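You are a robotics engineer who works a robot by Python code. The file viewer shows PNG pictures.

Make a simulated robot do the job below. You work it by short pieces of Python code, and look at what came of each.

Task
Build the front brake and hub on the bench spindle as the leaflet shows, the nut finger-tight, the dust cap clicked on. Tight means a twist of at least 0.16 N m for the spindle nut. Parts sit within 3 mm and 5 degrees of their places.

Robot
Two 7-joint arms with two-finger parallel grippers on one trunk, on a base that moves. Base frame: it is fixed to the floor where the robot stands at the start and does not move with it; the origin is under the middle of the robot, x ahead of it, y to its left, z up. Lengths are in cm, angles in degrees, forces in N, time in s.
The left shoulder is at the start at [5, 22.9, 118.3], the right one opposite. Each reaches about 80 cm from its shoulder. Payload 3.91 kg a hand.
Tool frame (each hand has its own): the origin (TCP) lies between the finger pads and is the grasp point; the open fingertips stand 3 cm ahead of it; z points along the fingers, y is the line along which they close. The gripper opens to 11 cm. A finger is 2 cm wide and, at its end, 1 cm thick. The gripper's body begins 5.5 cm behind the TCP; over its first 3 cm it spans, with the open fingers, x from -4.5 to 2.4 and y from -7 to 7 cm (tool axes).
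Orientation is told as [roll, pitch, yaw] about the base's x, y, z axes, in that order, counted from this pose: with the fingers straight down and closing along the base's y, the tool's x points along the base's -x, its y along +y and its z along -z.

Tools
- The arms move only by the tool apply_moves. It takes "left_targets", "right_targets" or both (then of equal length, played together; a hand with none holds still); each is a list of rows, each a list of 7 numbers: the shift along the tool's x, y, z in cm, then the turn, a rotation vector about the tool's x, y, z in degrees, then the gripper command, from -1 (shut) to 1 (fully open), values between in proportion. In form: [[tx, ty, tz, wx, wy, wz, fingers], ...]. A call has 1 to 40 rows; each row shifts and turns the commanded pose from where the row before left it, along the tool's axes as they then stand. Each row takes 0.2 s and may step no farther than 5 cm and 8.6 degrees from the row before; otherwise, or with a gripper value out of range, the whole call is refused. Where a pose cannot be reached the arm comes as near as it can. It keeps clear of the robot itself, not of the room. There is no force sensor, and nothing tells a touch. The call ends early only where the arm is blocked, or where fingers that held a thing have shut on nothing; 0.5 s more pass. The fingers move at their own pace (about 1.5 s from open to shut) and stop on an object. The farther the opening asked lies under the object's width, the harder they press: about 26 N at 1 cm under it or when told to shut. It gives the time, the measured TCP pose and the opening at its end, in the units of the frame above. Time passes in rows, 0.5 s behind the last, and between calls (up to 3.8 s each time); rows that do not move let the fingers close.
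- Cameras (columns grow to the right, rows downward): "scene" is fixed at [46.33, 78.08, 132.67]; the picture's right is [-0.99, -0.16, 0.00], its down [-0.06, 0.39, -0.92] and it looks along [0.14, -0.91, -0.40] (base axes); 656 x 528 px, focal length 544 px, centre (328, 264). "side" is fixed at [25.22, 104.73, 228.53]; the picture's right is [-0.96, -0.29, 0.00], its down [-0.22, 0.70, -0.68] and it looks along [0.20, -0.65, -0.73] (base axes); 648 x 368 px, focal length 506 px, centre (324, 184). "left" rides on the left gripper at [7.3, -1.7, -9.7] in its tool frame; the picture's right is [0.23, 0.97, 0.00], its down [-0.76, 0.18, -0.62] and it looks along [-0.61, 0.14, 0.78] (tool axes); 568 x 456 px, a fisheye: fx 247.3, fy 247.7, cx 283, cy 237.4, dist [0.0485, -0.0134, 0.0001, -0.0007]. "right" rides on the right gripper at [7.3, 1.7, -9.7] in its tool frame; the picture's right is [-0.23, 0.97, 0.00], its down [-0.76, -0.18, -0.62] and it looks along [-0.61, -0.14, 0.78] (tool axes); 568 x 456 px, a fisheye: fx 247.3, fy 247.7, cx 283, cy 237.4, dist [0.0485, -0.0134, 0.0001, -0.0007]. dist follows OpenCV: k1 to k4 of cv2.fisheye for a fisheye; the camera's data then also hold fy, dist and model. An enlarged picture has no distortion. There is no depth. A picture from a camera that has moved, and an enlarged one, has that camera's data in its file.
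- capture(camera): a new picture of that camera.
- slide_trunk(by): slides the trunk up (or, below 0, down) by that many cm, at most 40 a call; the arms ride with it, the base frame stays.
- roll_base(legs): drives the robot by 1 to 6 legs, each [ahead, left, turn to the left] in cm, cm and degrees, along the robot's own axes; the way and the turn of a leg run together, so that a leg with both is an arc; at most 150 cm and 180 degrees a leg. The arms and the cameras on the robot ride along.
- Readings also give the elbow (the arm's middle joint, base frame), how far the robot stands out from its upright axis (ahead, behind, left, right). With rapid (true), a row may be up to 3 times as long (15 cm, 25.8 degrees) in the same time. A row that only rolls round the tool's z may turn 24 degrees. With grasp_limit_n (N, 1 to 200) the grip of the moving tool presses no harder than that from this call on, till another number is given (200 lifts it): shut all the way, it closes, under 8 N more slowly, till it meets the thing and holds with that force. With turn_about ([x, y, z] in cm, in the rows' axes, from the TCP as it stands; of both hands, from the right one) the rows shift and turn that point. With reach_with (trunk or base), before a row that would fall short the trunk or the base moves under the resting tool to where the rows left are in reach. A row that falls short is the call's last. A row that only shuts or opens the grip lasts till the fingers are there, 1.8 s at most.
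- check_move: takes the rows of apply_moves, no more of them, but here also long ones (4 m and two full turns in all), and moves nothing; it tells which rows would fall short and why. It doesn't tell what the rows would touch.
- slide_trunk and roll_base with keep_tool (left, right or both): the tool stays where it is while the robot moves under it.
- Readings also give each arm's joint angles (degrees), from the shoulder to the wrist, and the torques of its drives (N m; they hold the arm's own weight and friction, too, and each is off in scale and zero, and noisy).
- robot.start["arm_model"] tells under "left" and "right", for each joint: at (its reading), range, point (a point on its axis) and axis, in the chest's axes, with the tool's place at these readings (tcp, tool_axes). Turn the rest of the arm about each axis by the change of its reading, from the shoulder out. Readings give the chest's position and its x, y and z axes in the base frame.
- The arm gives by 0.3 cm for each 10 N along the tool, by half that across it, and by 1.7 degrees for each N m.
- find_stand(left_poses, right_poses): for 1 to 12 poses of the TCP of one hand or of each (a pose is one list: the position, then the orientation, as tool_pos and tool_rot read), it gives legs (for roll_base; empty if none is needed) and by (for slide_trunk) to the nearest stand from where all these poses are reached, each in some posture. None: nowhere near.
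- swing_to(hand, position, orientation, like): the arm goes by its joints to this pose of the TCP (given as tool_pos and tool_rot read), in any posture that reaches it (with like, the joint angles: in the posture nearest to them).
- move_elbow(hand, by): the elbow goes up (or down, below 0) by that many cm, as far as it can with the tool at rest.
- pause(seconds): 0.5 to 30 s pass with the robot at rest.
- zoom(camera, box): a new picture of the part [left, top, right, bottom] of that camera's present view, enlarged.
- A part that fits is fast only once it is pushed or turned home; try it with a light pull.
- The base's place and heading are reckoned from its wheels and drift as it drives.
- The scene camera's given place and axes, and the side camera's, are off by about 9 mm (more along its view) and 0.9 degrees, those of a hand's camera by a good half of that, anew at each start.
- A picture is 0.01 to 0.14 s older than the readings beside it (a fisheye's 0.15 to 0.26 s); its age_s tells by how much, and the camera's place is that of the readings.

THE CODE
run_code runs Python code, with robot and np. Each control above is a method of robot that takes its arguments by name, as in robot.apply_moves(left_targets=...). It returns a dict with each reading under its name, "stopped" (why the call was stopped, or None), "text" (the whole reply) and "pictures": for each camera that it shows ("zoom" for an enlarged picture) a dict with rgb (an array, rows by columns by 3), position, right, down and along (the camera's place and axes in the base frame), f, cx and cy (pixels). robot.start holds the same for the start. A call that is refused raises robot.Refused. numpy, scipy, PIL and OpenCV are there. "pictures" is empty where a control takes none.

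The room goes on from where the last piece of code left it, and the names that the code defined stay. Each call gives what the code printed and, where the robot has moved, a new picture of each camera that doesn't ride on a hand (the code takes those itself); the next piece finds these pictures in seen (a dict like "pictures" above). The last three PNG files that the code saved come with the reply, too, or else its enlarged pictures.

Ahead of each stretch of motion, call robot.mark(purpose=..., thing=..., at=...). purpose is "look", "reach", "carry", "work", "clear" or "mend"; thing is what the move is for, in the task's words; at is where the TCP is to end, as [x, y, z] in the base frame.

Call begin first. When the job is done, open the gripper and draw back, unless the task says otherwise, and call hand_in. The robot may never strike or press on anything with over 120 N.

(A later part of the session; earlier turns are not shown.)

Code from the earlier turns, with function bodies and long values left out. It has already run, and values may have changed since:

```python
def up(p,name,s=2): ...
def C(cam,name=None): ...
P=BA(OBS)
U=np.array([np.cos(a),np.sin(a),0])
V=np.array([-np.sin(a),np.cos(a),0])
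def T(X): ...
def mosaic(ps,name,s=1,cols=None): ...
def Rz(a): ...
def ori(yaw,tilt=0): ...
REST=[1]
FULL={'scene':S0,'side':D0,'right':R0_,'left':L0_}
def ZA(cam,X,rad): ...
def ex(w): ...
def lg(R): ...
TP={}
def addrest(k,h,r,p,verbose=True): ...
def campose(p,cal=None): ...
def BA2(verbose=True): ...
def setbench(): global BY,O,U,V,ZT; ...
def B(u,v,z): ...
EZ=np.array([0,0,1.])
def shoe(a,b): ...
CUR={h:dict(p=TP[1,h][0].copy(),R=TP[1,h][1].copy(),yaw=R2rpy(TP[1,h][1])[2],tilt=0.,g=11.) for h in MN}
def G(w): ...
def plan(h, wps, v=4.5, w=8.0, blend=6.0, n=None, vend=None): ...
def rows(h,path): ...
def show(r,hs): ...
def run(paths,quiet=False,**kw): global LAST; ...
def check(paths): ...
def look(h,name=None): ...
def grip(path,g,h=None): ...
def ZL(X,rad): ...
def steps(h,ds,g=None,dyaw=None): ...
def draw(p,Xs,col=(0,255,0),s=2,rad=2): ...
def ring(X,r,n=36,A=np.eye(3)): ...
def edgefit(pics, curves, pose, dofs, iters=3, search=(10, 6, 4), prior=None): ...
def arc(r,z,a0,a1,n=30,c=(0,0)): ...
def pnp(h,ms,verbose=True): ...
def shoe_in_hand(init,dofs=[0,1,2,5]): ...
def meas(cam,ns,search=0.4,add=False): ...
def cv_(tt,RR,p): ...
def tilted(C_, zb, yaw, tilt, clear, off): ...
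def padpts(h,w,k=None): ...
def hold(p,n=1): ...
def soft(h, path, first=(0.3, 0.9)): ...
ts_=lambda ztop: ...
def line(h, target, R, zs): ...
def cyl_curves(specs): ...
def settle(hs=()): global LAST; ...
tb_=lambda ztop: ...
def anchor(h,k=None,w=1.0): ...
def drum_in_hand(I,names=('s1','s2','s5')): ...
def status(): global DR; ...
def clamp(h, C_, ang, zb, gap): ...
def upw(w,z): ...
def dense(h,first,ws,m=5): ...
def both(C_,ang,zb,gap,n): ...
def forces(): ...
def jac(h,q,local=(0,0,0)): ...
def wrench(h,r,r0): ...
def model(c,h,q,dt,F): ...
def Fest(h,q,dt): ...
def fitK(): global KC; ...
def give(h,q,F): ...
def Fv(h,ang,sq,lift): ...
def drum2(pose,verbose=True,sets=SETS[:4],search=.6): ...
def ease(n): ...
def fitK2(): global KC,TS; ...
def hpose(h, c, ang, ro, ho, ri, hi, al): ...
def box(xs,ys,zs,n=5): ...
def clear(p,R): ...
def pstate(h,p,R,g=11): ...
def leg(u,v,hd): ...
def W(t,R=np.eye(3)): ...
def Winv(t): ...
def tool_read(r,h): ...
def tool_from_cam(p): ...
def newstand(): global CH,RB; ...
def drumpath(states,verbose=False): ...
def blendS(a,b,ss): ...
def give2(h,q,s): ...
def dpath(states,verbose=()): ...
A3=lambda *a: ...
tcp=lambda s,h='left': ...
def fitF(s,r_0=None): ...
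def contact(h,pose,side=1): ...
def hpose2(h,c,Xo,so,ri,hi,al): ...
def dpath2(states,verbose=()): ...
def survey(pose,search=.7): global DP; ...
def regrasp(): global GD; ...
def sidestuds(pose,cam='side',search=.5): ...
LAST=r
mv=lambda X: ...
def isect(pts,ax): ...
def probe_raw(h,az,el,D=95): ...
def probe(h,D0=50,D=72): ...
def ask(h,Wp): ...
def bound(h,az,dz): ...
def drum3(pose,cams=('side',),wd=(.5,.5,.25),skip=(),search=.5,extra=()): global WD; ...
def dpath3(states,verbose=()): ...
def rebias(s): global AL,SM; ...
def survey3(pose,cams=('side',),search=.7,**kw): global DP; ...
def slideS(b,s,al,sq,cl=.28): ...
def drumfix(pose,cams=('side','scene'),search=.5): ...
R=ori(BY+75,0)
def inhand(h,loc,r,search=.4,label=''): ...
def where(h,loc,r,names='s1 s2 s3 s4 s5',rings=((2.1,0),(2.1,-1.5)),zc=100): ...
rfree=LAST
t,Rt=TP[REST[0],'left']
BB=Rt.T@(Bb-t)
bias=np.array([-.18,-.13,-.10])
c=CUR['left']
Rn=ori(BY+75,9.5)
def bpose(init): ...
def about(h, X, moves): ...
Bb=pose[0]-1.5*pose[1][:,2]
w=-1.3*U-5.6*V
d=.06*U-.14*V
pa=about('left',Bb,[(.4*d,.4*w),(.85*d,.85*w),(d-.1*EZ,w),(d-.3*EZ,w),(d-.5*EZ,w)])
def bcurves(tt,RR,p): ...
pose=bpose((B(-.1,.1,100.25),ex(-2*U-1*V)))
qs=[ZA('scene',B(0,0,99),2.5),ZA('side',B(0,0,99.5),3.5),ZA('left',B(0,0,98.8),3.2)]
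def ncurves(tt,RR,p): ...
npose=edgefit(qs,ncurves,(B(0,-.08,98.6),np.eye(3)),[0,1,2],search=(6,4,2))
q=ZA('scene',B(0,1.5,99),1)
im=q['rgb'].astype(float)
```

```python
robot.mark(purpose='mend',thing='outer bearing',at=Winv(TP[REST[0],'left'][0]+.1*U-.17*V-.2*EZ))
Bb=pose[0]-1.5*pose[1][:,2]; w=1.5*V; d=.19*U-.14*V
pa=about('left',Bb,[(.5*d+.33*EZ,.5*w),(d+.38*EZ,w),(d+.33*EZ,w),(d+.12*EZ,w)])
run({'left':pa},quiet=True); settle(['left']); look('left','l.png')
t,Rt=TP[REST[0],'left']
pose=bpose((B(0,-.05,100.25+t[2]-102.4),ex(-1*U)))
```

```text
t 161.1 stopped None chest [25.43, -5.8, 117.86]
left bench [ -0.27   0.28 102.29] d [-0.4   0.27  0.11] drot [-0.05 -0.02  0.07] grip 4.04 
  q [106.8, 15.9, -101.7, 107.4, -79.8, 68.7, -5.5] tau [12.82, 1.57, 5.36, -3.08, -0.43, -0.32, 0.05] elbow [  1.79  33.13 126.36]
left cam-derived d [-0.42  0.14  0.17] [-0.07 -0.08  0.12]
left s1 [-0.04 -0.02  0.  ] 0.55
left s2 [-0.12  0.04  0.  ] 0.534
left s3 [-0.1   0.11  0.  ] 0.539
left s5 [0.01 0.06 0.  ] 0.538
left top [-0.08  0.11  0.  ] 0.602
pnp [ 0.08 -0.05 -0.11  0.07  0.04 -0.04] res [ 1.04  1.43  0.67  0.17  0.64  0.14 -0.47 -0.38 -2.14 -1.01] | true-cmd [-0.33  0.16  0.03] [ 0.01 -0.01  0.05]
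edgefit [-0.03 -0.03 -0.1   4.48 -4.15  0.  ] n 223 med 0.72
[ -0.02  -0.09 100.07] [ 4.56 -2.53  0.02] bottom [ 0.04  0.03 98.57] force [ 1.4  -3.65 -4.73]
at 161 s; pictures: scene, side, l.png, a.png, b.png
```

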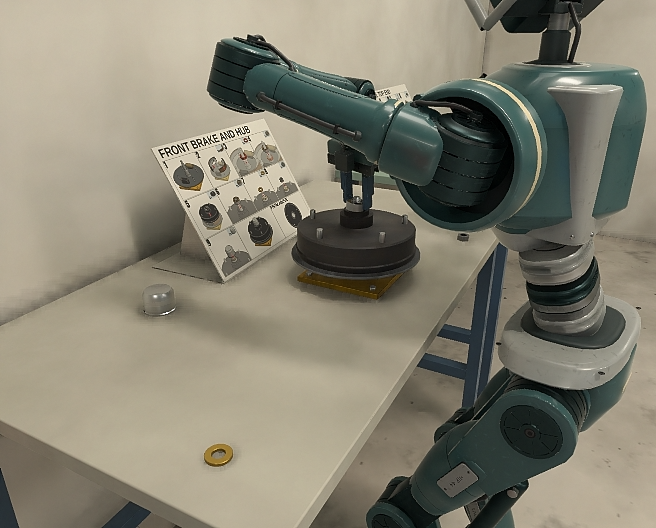

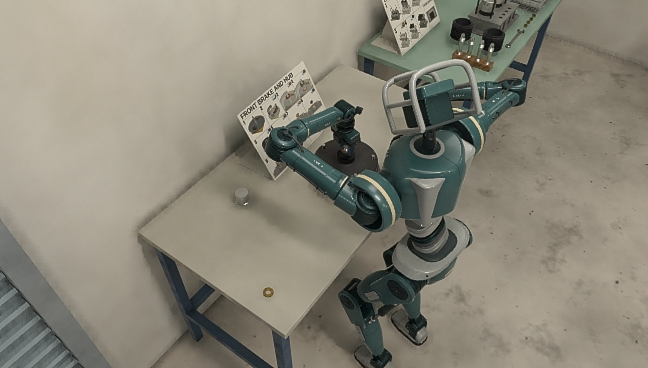

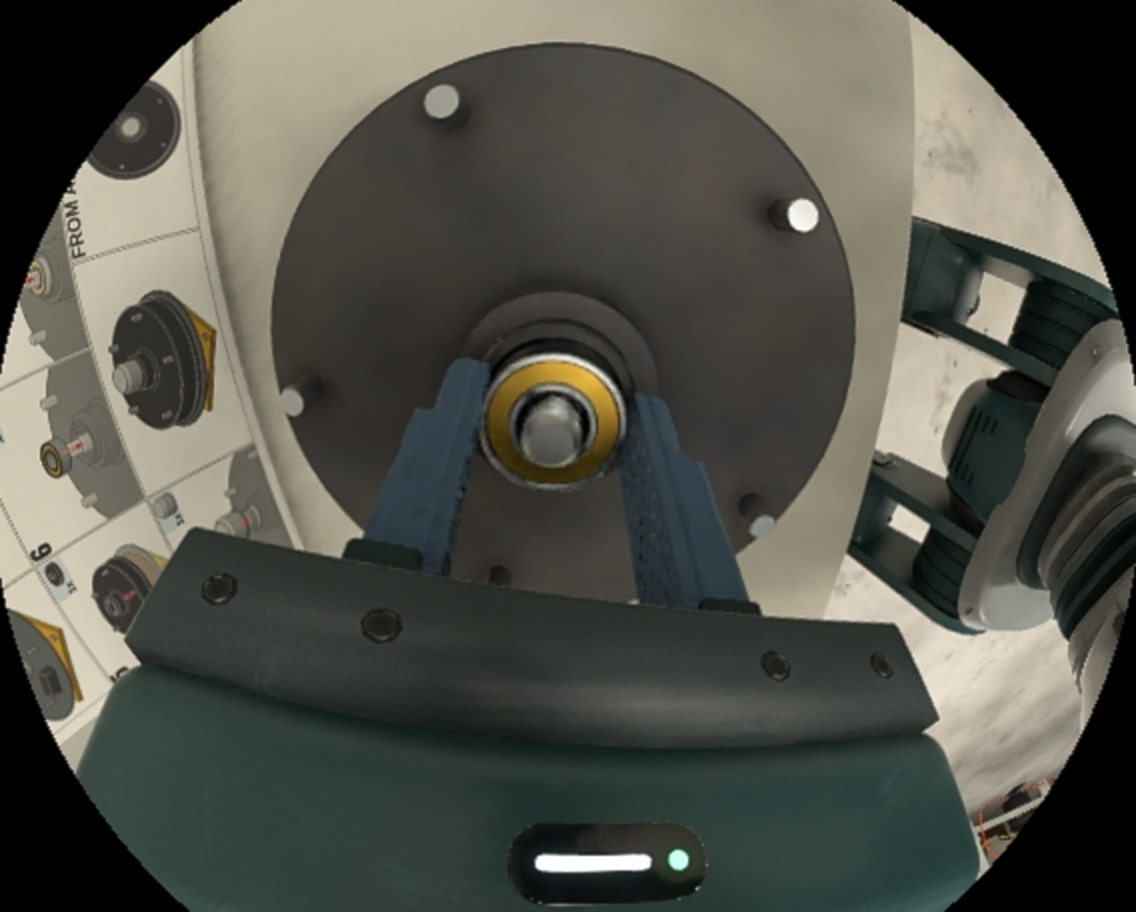

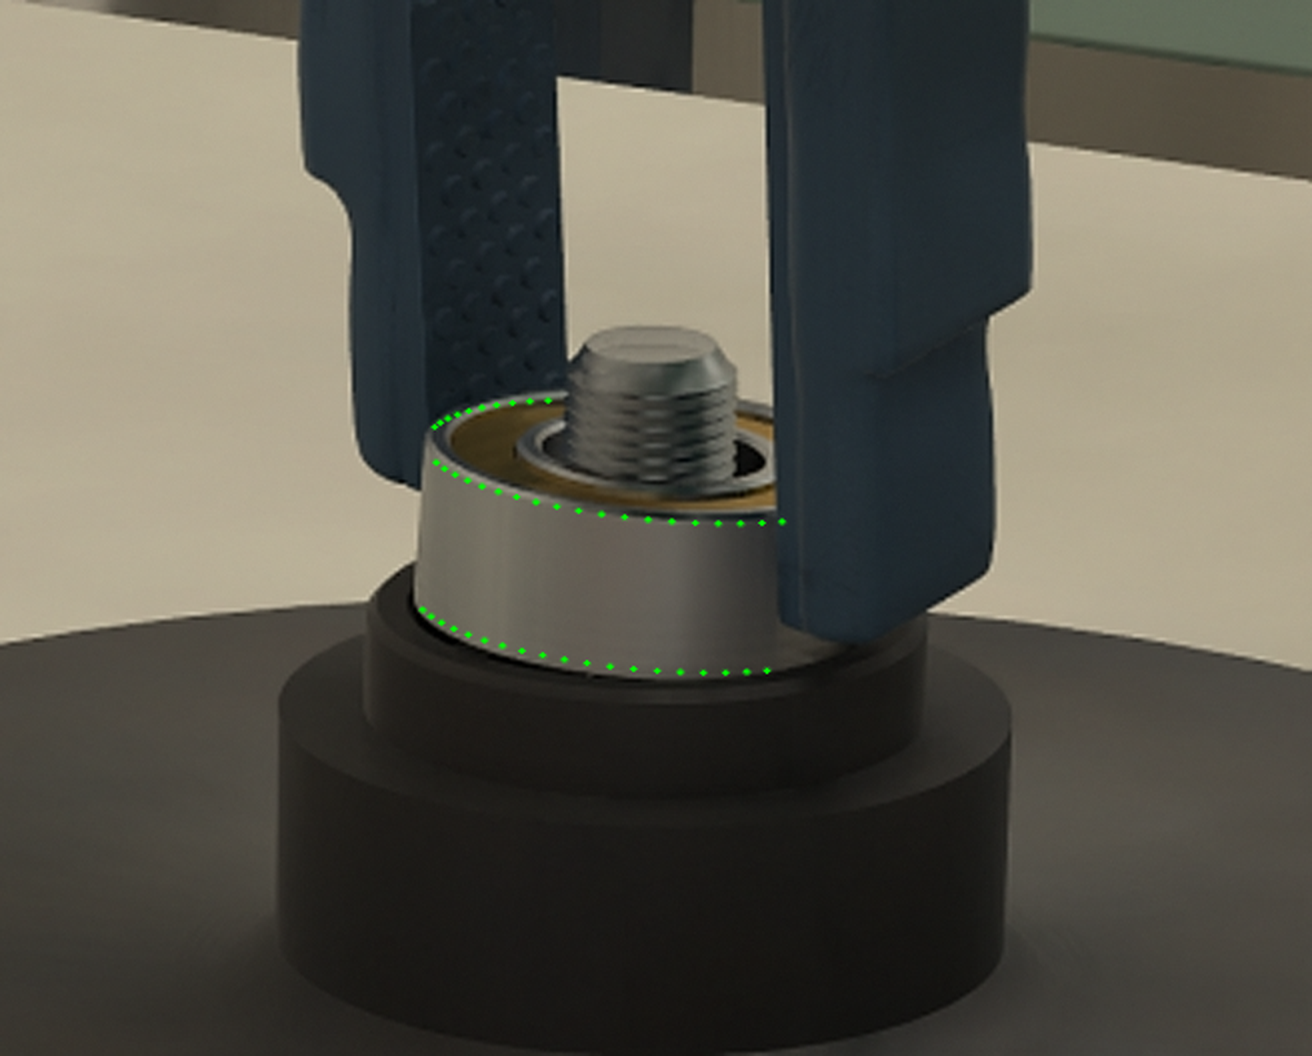

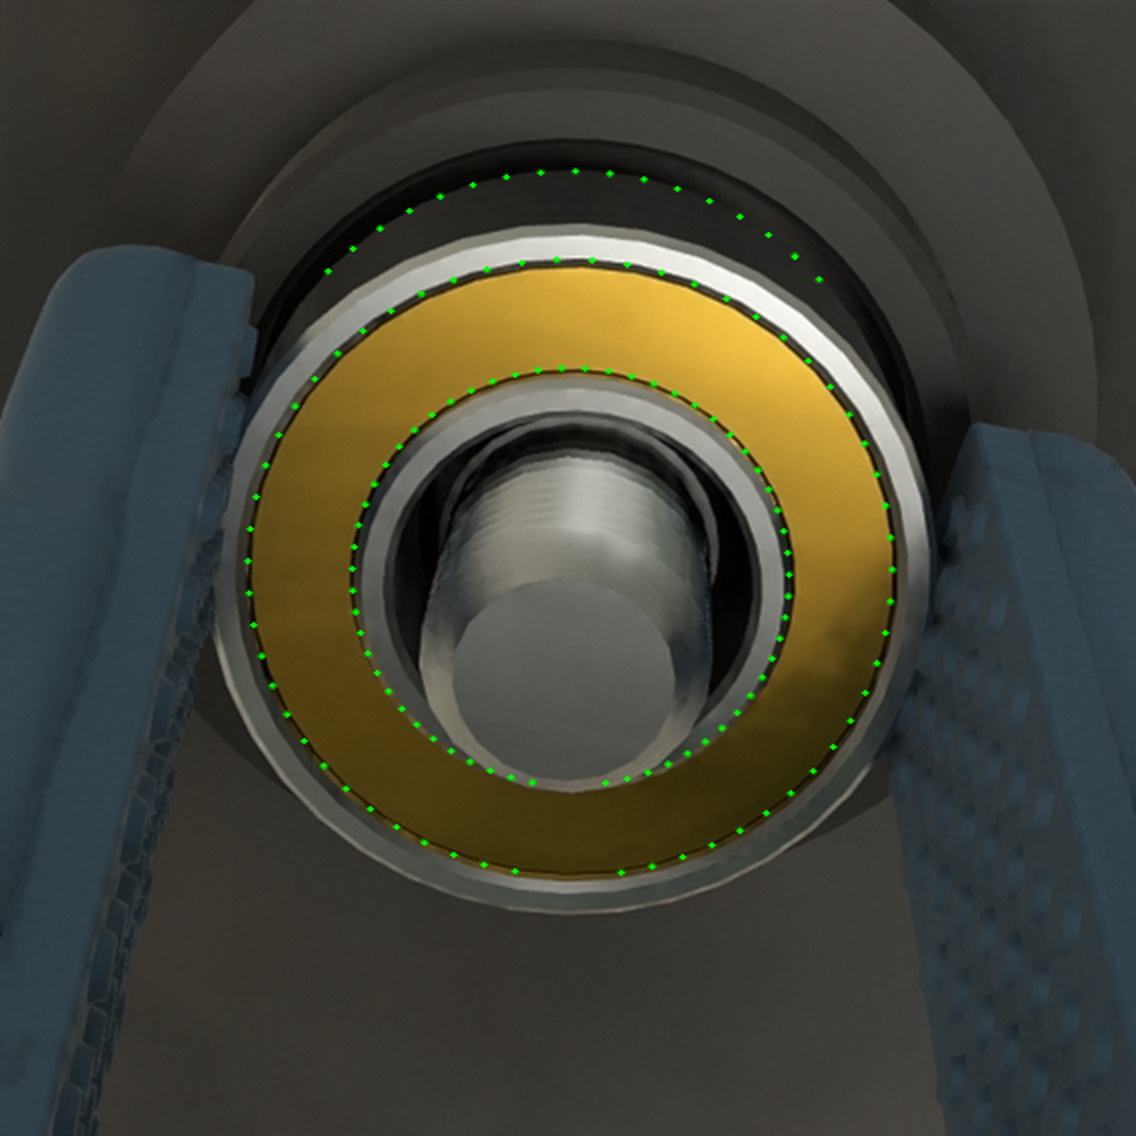

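```python
robot.mark(purpose='mend',thing='outer bearing',at=Winv(TP[REST[0],'left'][0]-.08*V+.2*EZ))
Bb=pose[0]-1.5*pose[1][:,2]; w=2.0*V-1.5*U; d=-.14*U-.0*V
pa=about('left',Bb,[(.6*d+.22*EZ,.4*w),(d+.36*EZ,w)])
run({'left':pa},quiet=True); settle(['left']); look('left','l.png')
t,Rt=TP[REST[0],'left']
pose=bpose((B(0,-.1,100.07+t[2]-102.22),ex(3*U)))
```

```text
t 162.3 stopped None chest [25.45, -5.8, 117.86]
left bench [ -0.13   0.21 102.53] d [-0.31  0.07 -0.01] drot [ 0.16 -0.21 -0.01] grip 4.04 
  q [105.9, 17.1, -100.8, 106.9, -78.3, 68.4, -7.2] tau [14.32, 1.36, 6.88, -3.3, -0.4, -0.77, 0.01] elbow [  1.9   33.82 125.84]
left cam-derived d [-0.2   0.19  0.  ] [ 0.3  -0.11  0.1 ]
left s1 [-0.01 -0.04  0.  ] 0.549
left s2 [-0.08  0.02  0.  ] 0.535
left s3 [-0.06  0.09  0.  ] 0.536
left s5 [0.05 0.04 0.  ] 0.538
left top [-0.05  0.1   0.  ] 0.602
pnp [ 0.05 -0.03 -0.12  0.08  0.04 -0.03] res [ 1.14  1.15  0.74  0.13  0.54  0.17 -0.33 -0.01 -2.46 -1.3 ] | true-cmd [-0.21  0.1  -0.12] [ 0.3  -0.12  0.01]
edgefit [ 0.01  0.03 -0.09  0.11 -0.75  0.  ] n 218 med 0.72
[ -0.    -0.06 100.3 ] [ 3.34 -0.67 -0.02] bottom [ 0.02  0.03 98.8 ] force [ 0.99 -4.67 -0.84]
at 162 s; pictures: scene, side, l.png, a.png, b.png
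```

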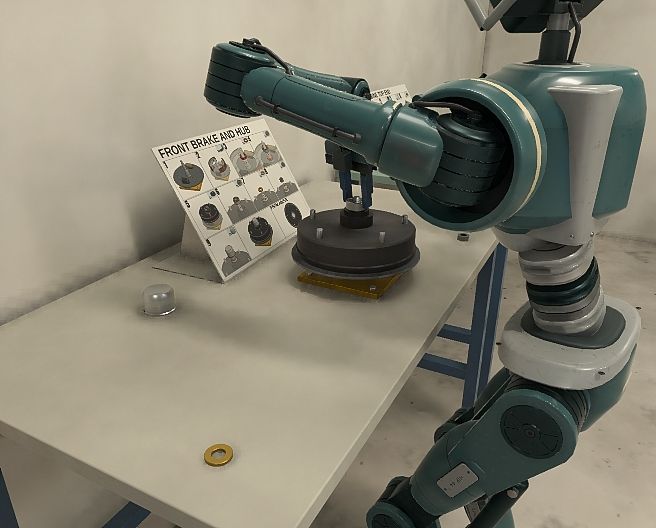

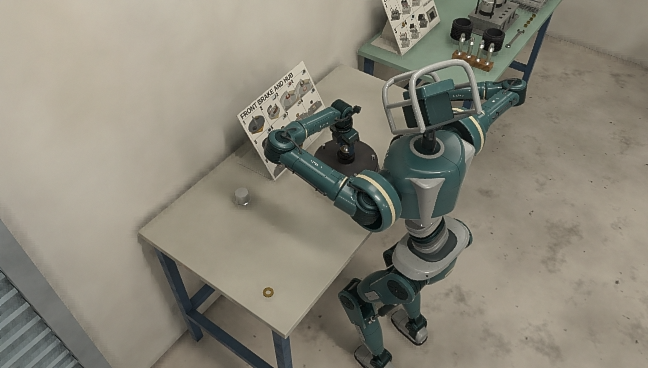

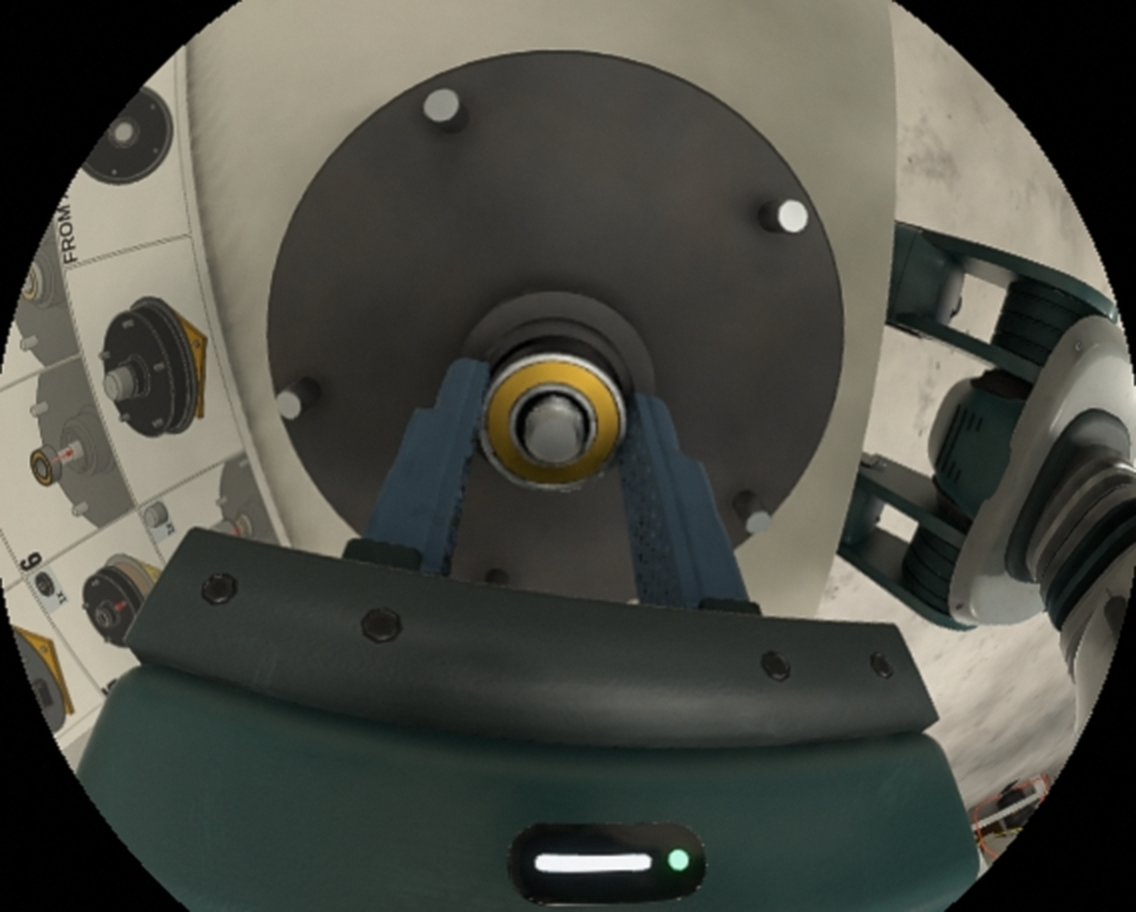

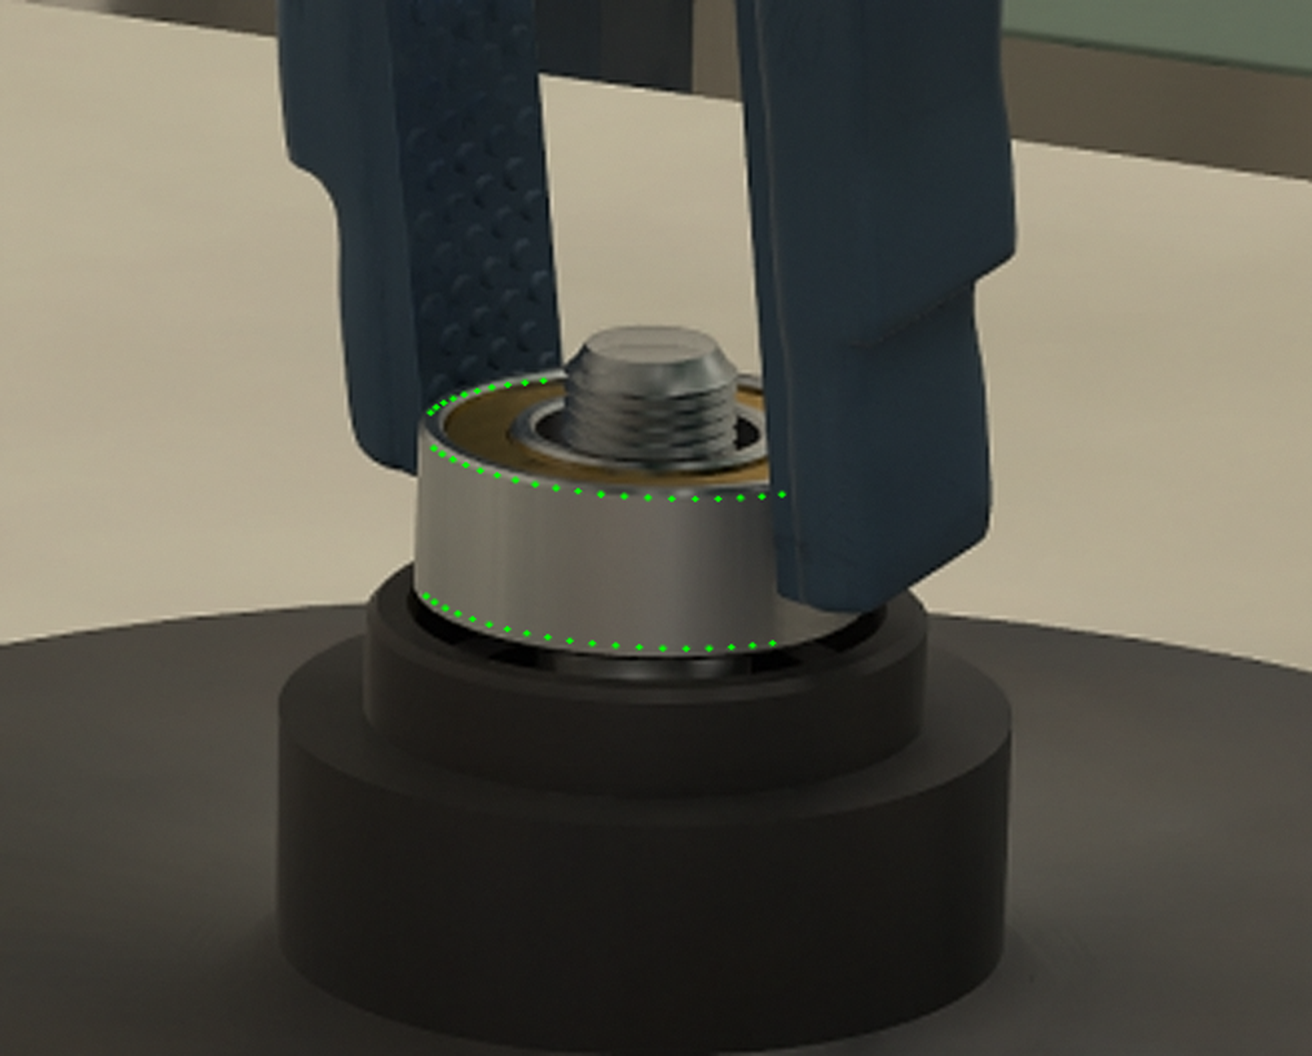

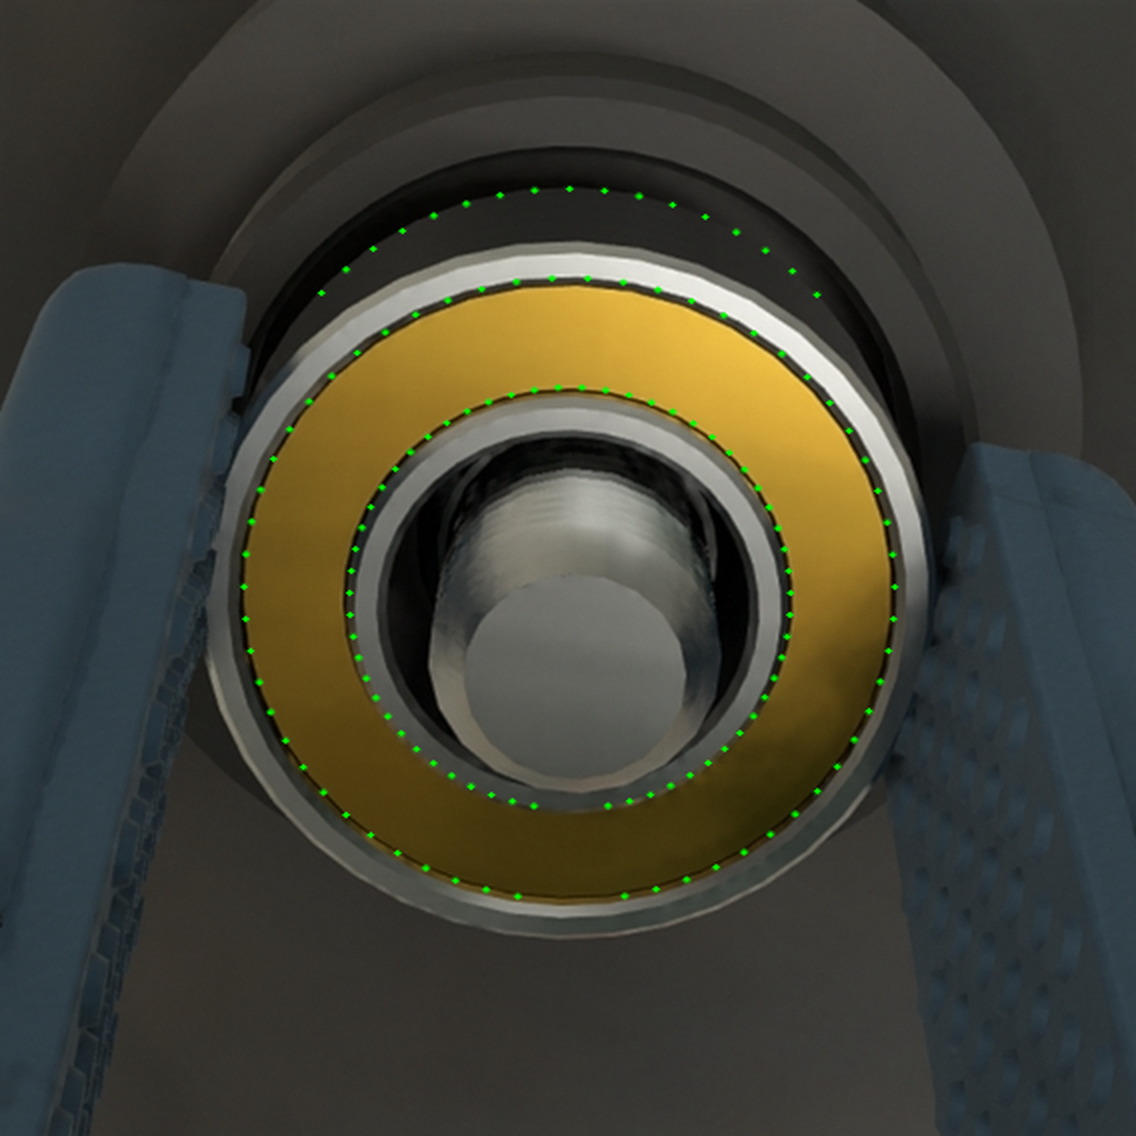

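```python
robot.mark(purpose='mend',thing='outer bearing',at=Winv(TP[REST[0],'left'][0]+.2*V-.5*EZ))
Bb=B(0,0,99.3); w=.6*V-4.3*U; d=-.03*U-.05*V
pa=about('left',Bb,[(.5*d,.5*w),(d,w),(d-.15*EZ,w),(d-.3*EZ,w),(d-.42*EZ,w)])
run({'left':pa},quiet=True); settle(['left']); look('left','l.png')
t,Rt=TP[REST[0],'left']
pose=bpose((B(0,0,100.3+t[2]-102.5),ex(-1*U)))
```

```text
t 164.1 stopped None chest [25.46, -5.82, 117.86]
left bench [ -0.08   0.49 101.99] d [-0.23  0.15 -0.1 ] drot [-0.2  -0.22  0.1 ] grip 4.04 
  q [104.2, 20.5, -100.6, 109.8, -80.7, 64.2, -7.1] tau [13.68, 0.48, 6.55, -1.75, -0.11, -0.51, 0.04] elbow [  2.    35.63 124.86]
left cam-derived d [-0.17  0.16 -0.1 ] [-0.14 -0.11 -0.01]
left s1 [ 0.01 -0.09  0.  ] 0.545
left s2 [-0.04 -0.03  0.  ] 0.534
left s3 [-0.01 -0.    0.  ] 0.534
left s5 [ 0.04 -0.03  0.  ] 0.538
left top [-0.02  0.02  0.  ] 0.599
pnp [ 0.01  0.02 -0.07  0.11  0.04 -0.01] res [ 1.27  1.23  0.47  0.1   0.94  0.1  -0.41  0.13 -2.53 -1.28] | true-cmd [-0.19  0.17 -0.17] [-0.07 -0.13  0.03]
edgefit [-0.01  0.02  0.07  0.75  0.59  0.  ] n 221 med 0.57
[-0.02  0.02 99.86] [-0.48  0.8  -0.01] bottom [-0.04  0.01 98.36] force [-1.45 -4.07 -1.71]
at 164 s; pictures: scene, side, l.png, a.png, b.png
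```

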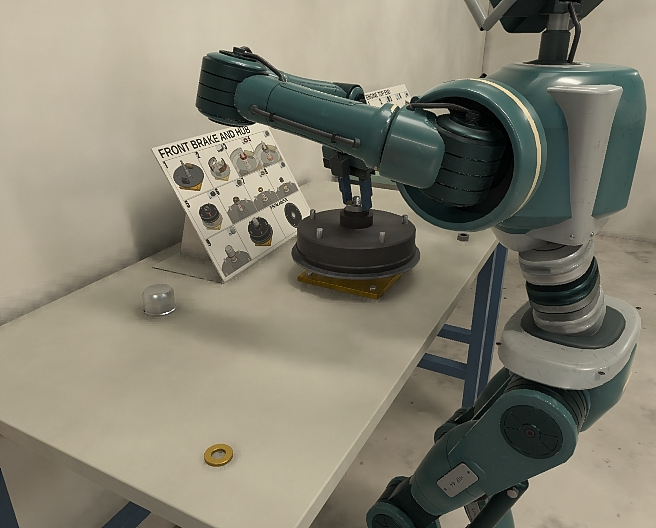

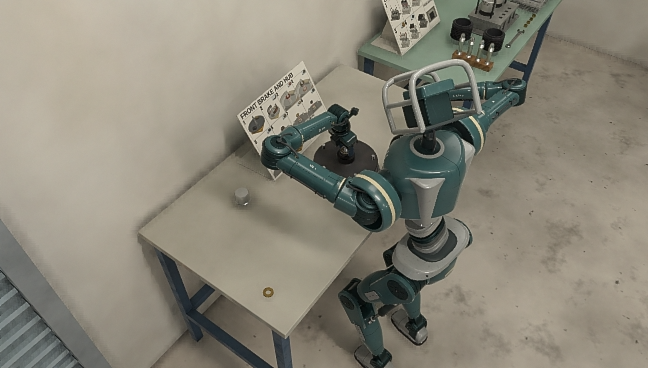

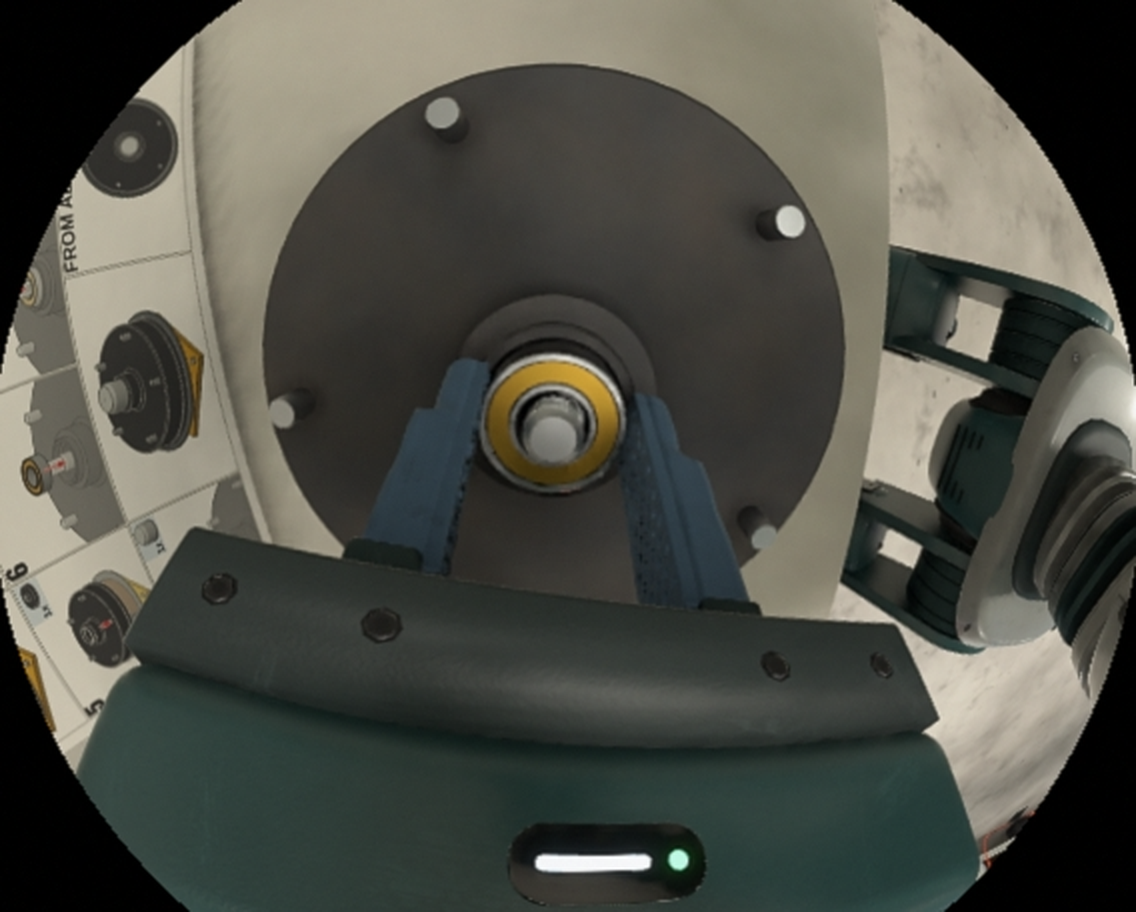

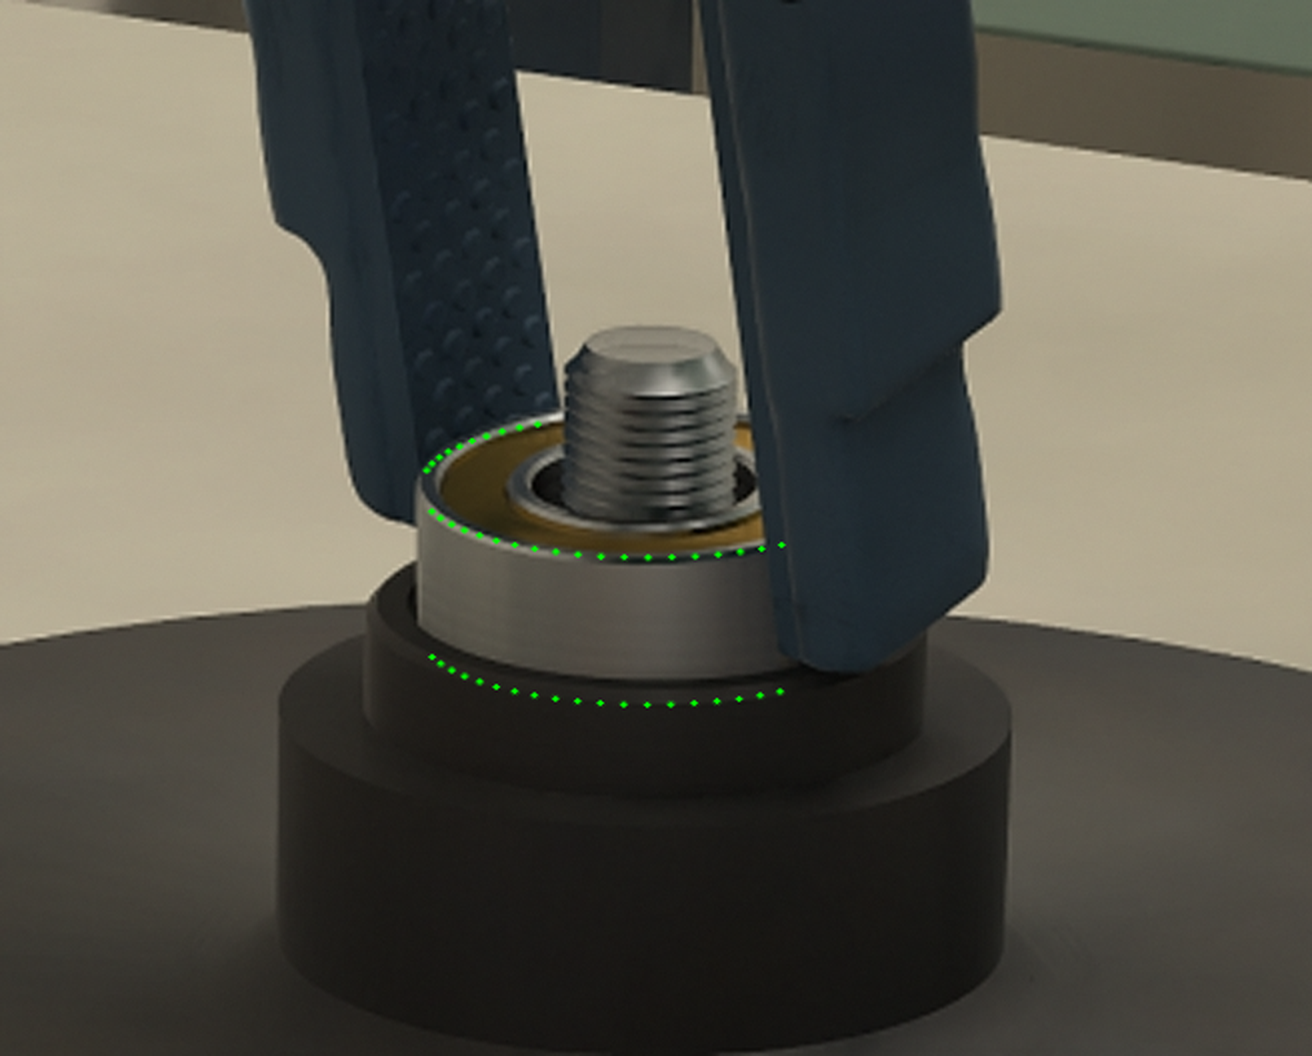

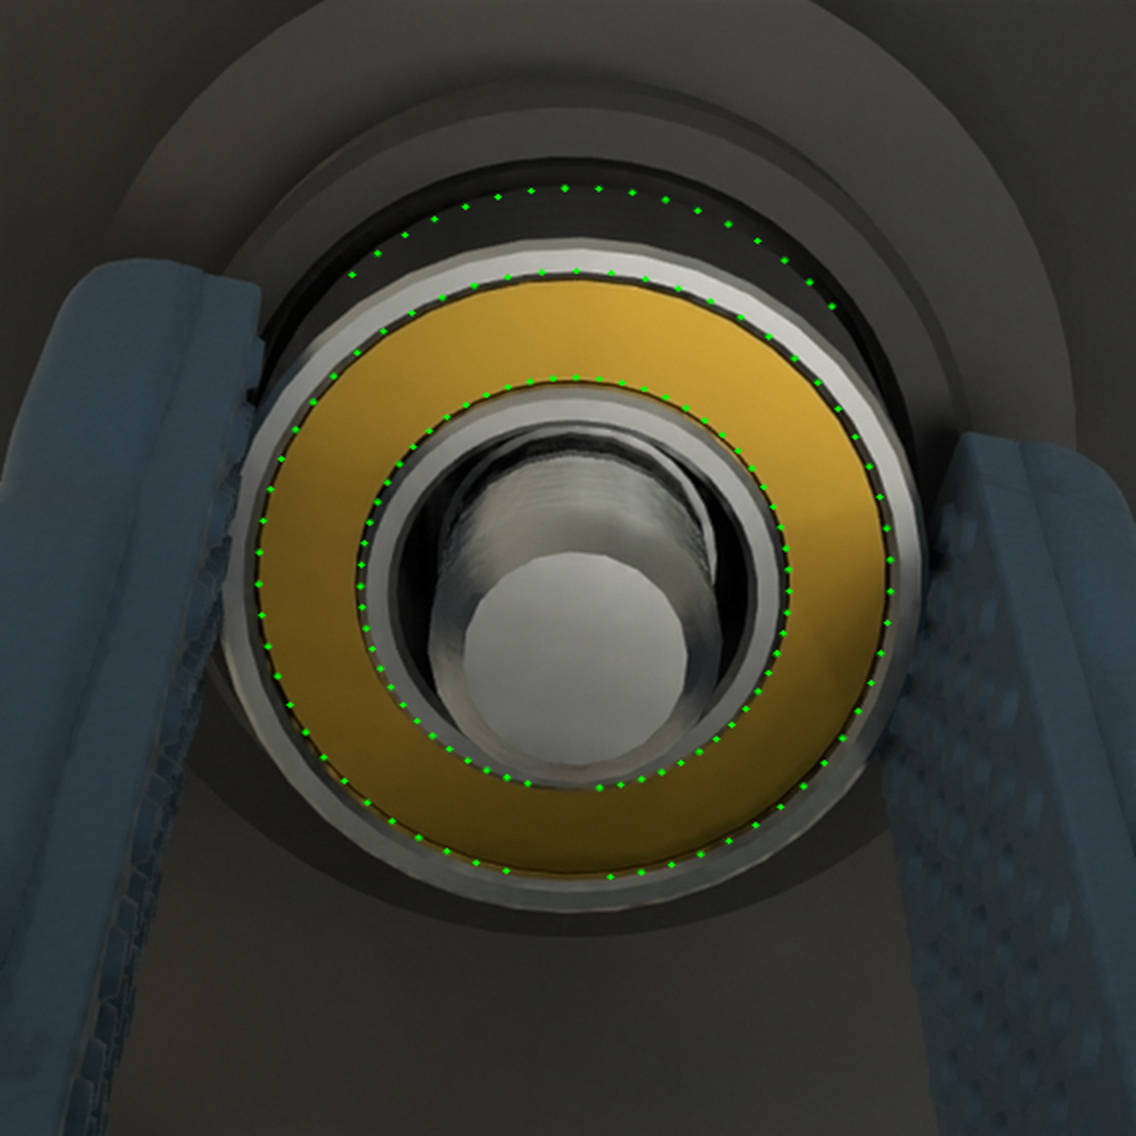

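```python
anchor('left',w=.6); c=CUR['left']; R=ori(BY+75,0)
def tween(h,pts,Rn,fs,gs):
    c=CUR[h]; w=lg(Rn@c['R'].T); return [pstate(h,np.asarray(p,float),ex(f*w)@c['R'],g) for p,f,g in zip(pts,fs,gs)]
robot.mark(purpose='work',thing='outer bearing (press home)',at=Winv(B(0,0,102.4)))
pa=grip([],4.8,'left')+tween('left',[B(-.05,.35,102.5),B(0,.12,103.1),B(0,0,103.3)],R,[.3,.75,1],[4.8,4.8,4.8])
pa=grip(pa,2.3)
run({'left':pa}); look('left','l.png'); rfree=LAST
pnp('left',meas('left','s1 s2 s3 s5 top',.5)); FULL['scene']=C('scene')
q=ZA('scene',B(0,0,99.5),3.5); draw(q,ring(B(0,0,99.4),2.1),s=2,rad=2); up(q['_v'],'a.png',1)
```

```text
t 166.3 stopped None chest [25.4, -5.9, 117.93]
left bench [ -0.12  -0.15 103.23] d [-0.16 -0.11 -0.07] drot [-0.08  0.06 -0.05] grip 2.34 
  q [109.2, 9.1, -102.3, 99.4, -72.5, 78.3, -8.2] tau [13.2, 1.71, 5.97, -2.22, -0.05, -0.05, 0.04] elbow [  0.96  29.69 127.63]
left cam-derived d [-0.1  -0.01 -0.06] [-0.09 -0.03 -0.13]
left s1 [-0.06 -0.08  0.  ] 0.533
left s2 [-0.06 -0.06  0.  ] 0.531
left s3 [-0.04 -0.07  0.  ] 0.532
left s5 [-0.08 -0.09  0.  ] 0.53
left top [-0.07 -0.02  0.  ] 0.609
pnp [ 0.06  0.06 -0.    0.06  0.    0.05] res [ 0.61  0.61  0.54  0.2   0.88  0.1  -0.24  1.51 -1.7  -2.48] | true-cmd [-0.07  0.   -0.07] [-0.03  0.02 -0.04]
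at 166 s; pictures: scene, side, l.png, a.png
```

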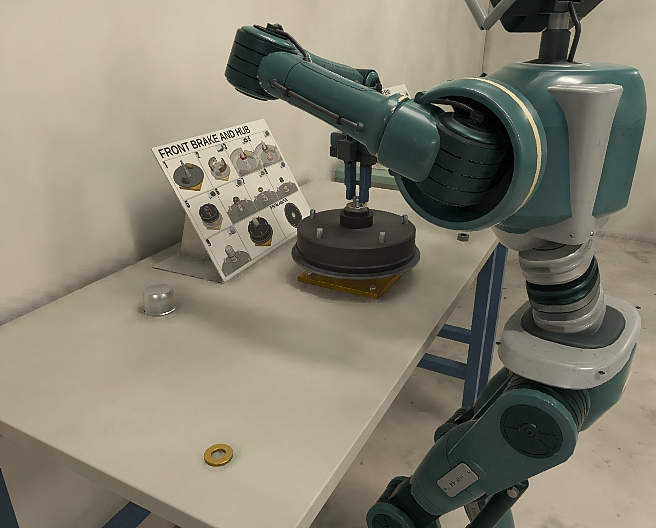

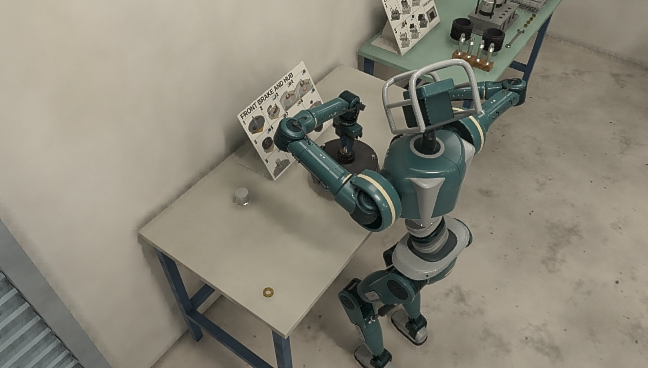

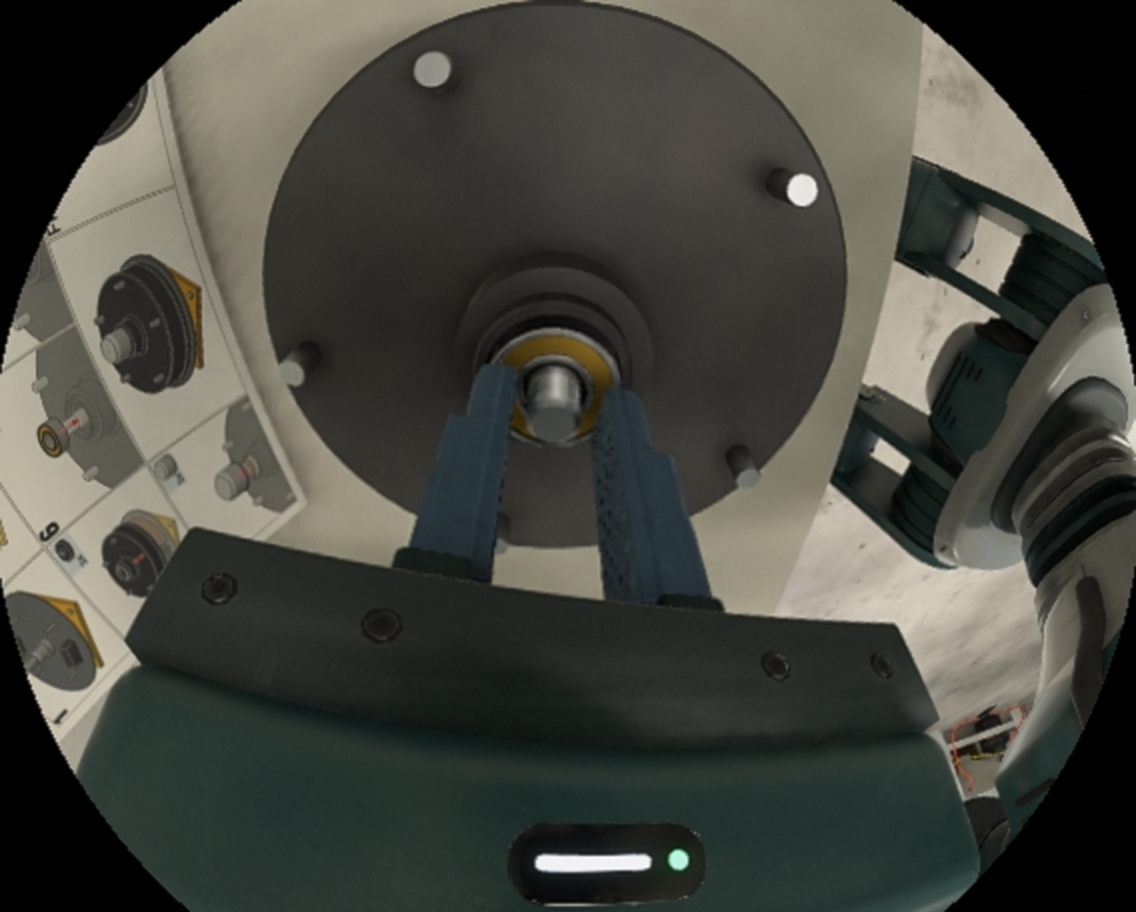

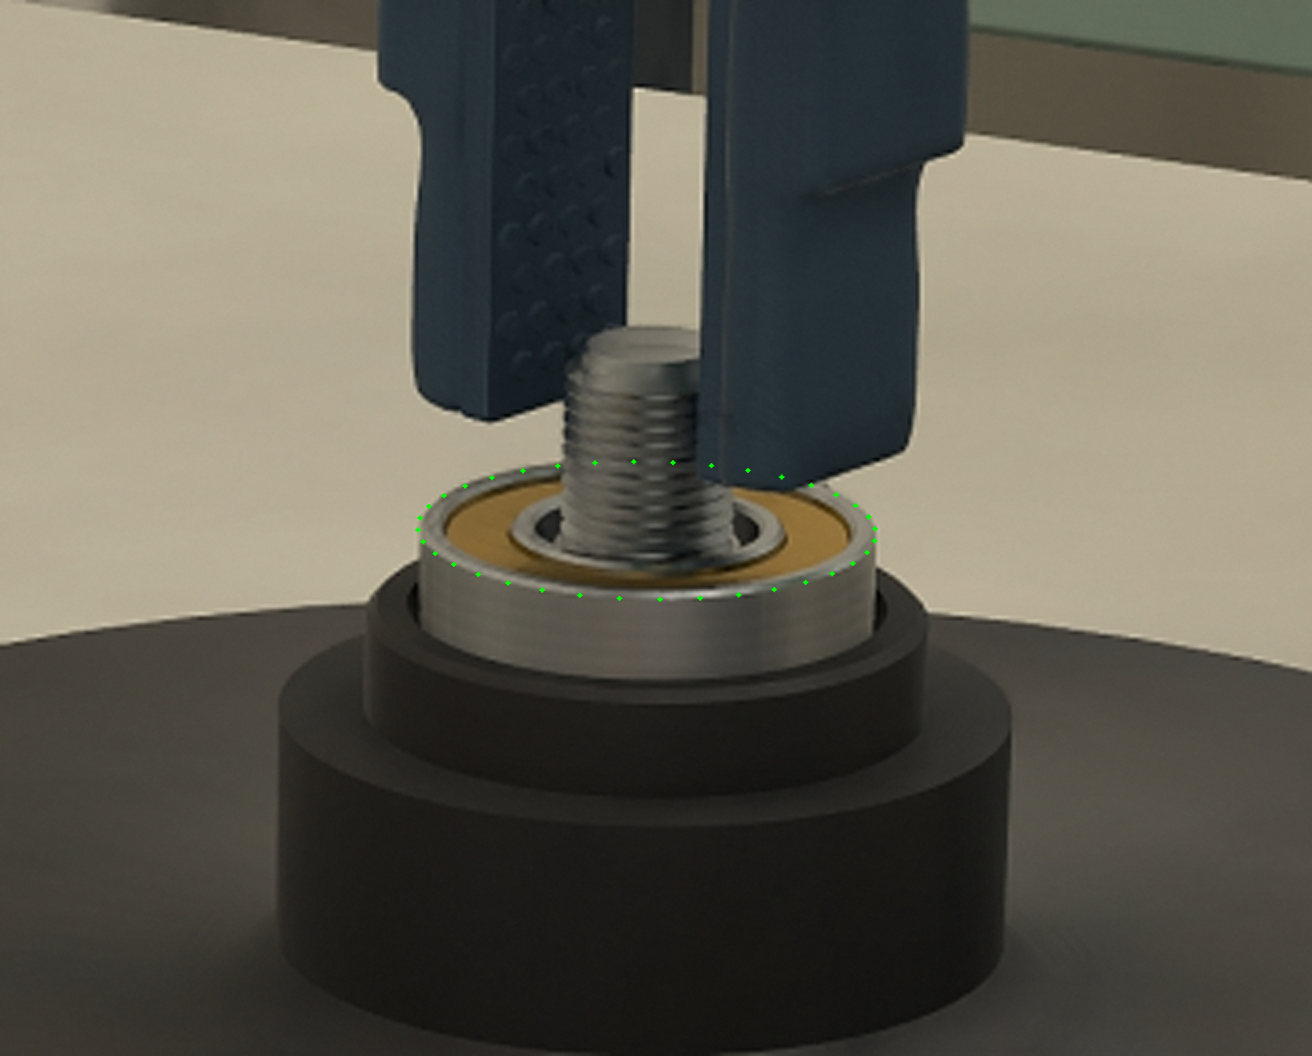

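```python
run({'left':steps('left',[-.5*EZ,-.5*EZ,-.4*EZ])},quiet=True); print(wrench('left',LAST,rfree),LAST['left_tool_pos'])
pw=P['washer']; hov=np.r_[pw[:2],91.0]
robot.mark(purpose='reach',thing='washer',at=Winv(hov))
pa=soft('left',plan('left',[(B(0,.5,107.5),BY+75,0,2.3),(B(-3,18,105),BY+78,0,4),(B(-7.8,53,97),BY+85,0,5.5),(hov,BY+85,0,5.5)],v=4.5,blend=5))
print([tuple(T(c['p']).round(1).tolist()) for c in pa]); check({'left':pa})
run({'left':pa},quiet=True); settle(['left']); look('left','l.png')
ms=meas('left','washer cap',.6); pnp('left',ms); mosaic([m['vis'] for m in ms],'v.png')
FULL['scene']=C('scene'); FULL['side']=C('side')
q=ZA('side',B(0,0,99.5),3.5); draw(q,ring(B(0,0,99.4),2.1),s=1,rad=1)
q2=ZA('scene',pw+2*EZ,5); draw(q2,padpts('left',LAST['left_grip_width']),s=1,rad=1); mosaic([q['_v'],q2['_v']],'a.png')
```

```text
[-0.61 -2.   -9.75] [57.3, -27.19, 102.37]
[(0.0, 0.0, 102.3), (0.0, 0.1, 103.3), (-0.1, 0.9, 106.2), (-0.8, 5.0, 106.9), (-1.5, 9.2, 106.3), (-2.2, 13.4, 105.7), (-2.9, 17.6, 105.0), (-3.5, 21.8, 104.1), (-4.1, 25.9, 103.2), (-4.7, 30.1, 102.2), (-5.2, 34.2, 101.3), (-5.8, 38.4, 100.3), (-6.4, 42.5, 99.4), (-6.9, 46.7, 98.4), (-7.5, 50.8, 97.3), (-8.0, 54.2, 94.8), (-8.2, 55.9, 92.2), (-8.3, 56.6, 91.0)]
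18 every row is in reach
t 171.8 stopped None chest [25.39, -5.86, 117.9]
left bench [-8.39 56.43 90.9 ] d [-0.15 -0.09 -0.1 ] drot [-0.43 -0.25 -0.05] grip 5.42 
  q [111.0, 125.7, -116.9, 123.5, -105.2, 88.4, -83.9] tau [-0.16, -4.79, 5.44, 2.66, -0.02, 0.02, 0.06] elbow [-38.38  60.6  111.2 ]
left cam-derived d [-0.11 -0.14 -0.13] [-0.32 -0.28 -0.17]
left washer [-0.14  0.07  0.  ] 1.736
cap fail -10 is not a number from 0 to 568
pnp [ 0.14 -0.06 -0.01 -0.   -0.01 -0.  ] res [-0.4  -0.13] | true-cmd [ 0.01 -0.17 -0.13] [-0.38 -0.27 -0.11]
at 172 s; pictures: scene, side, l.png, v.png, a.png
```

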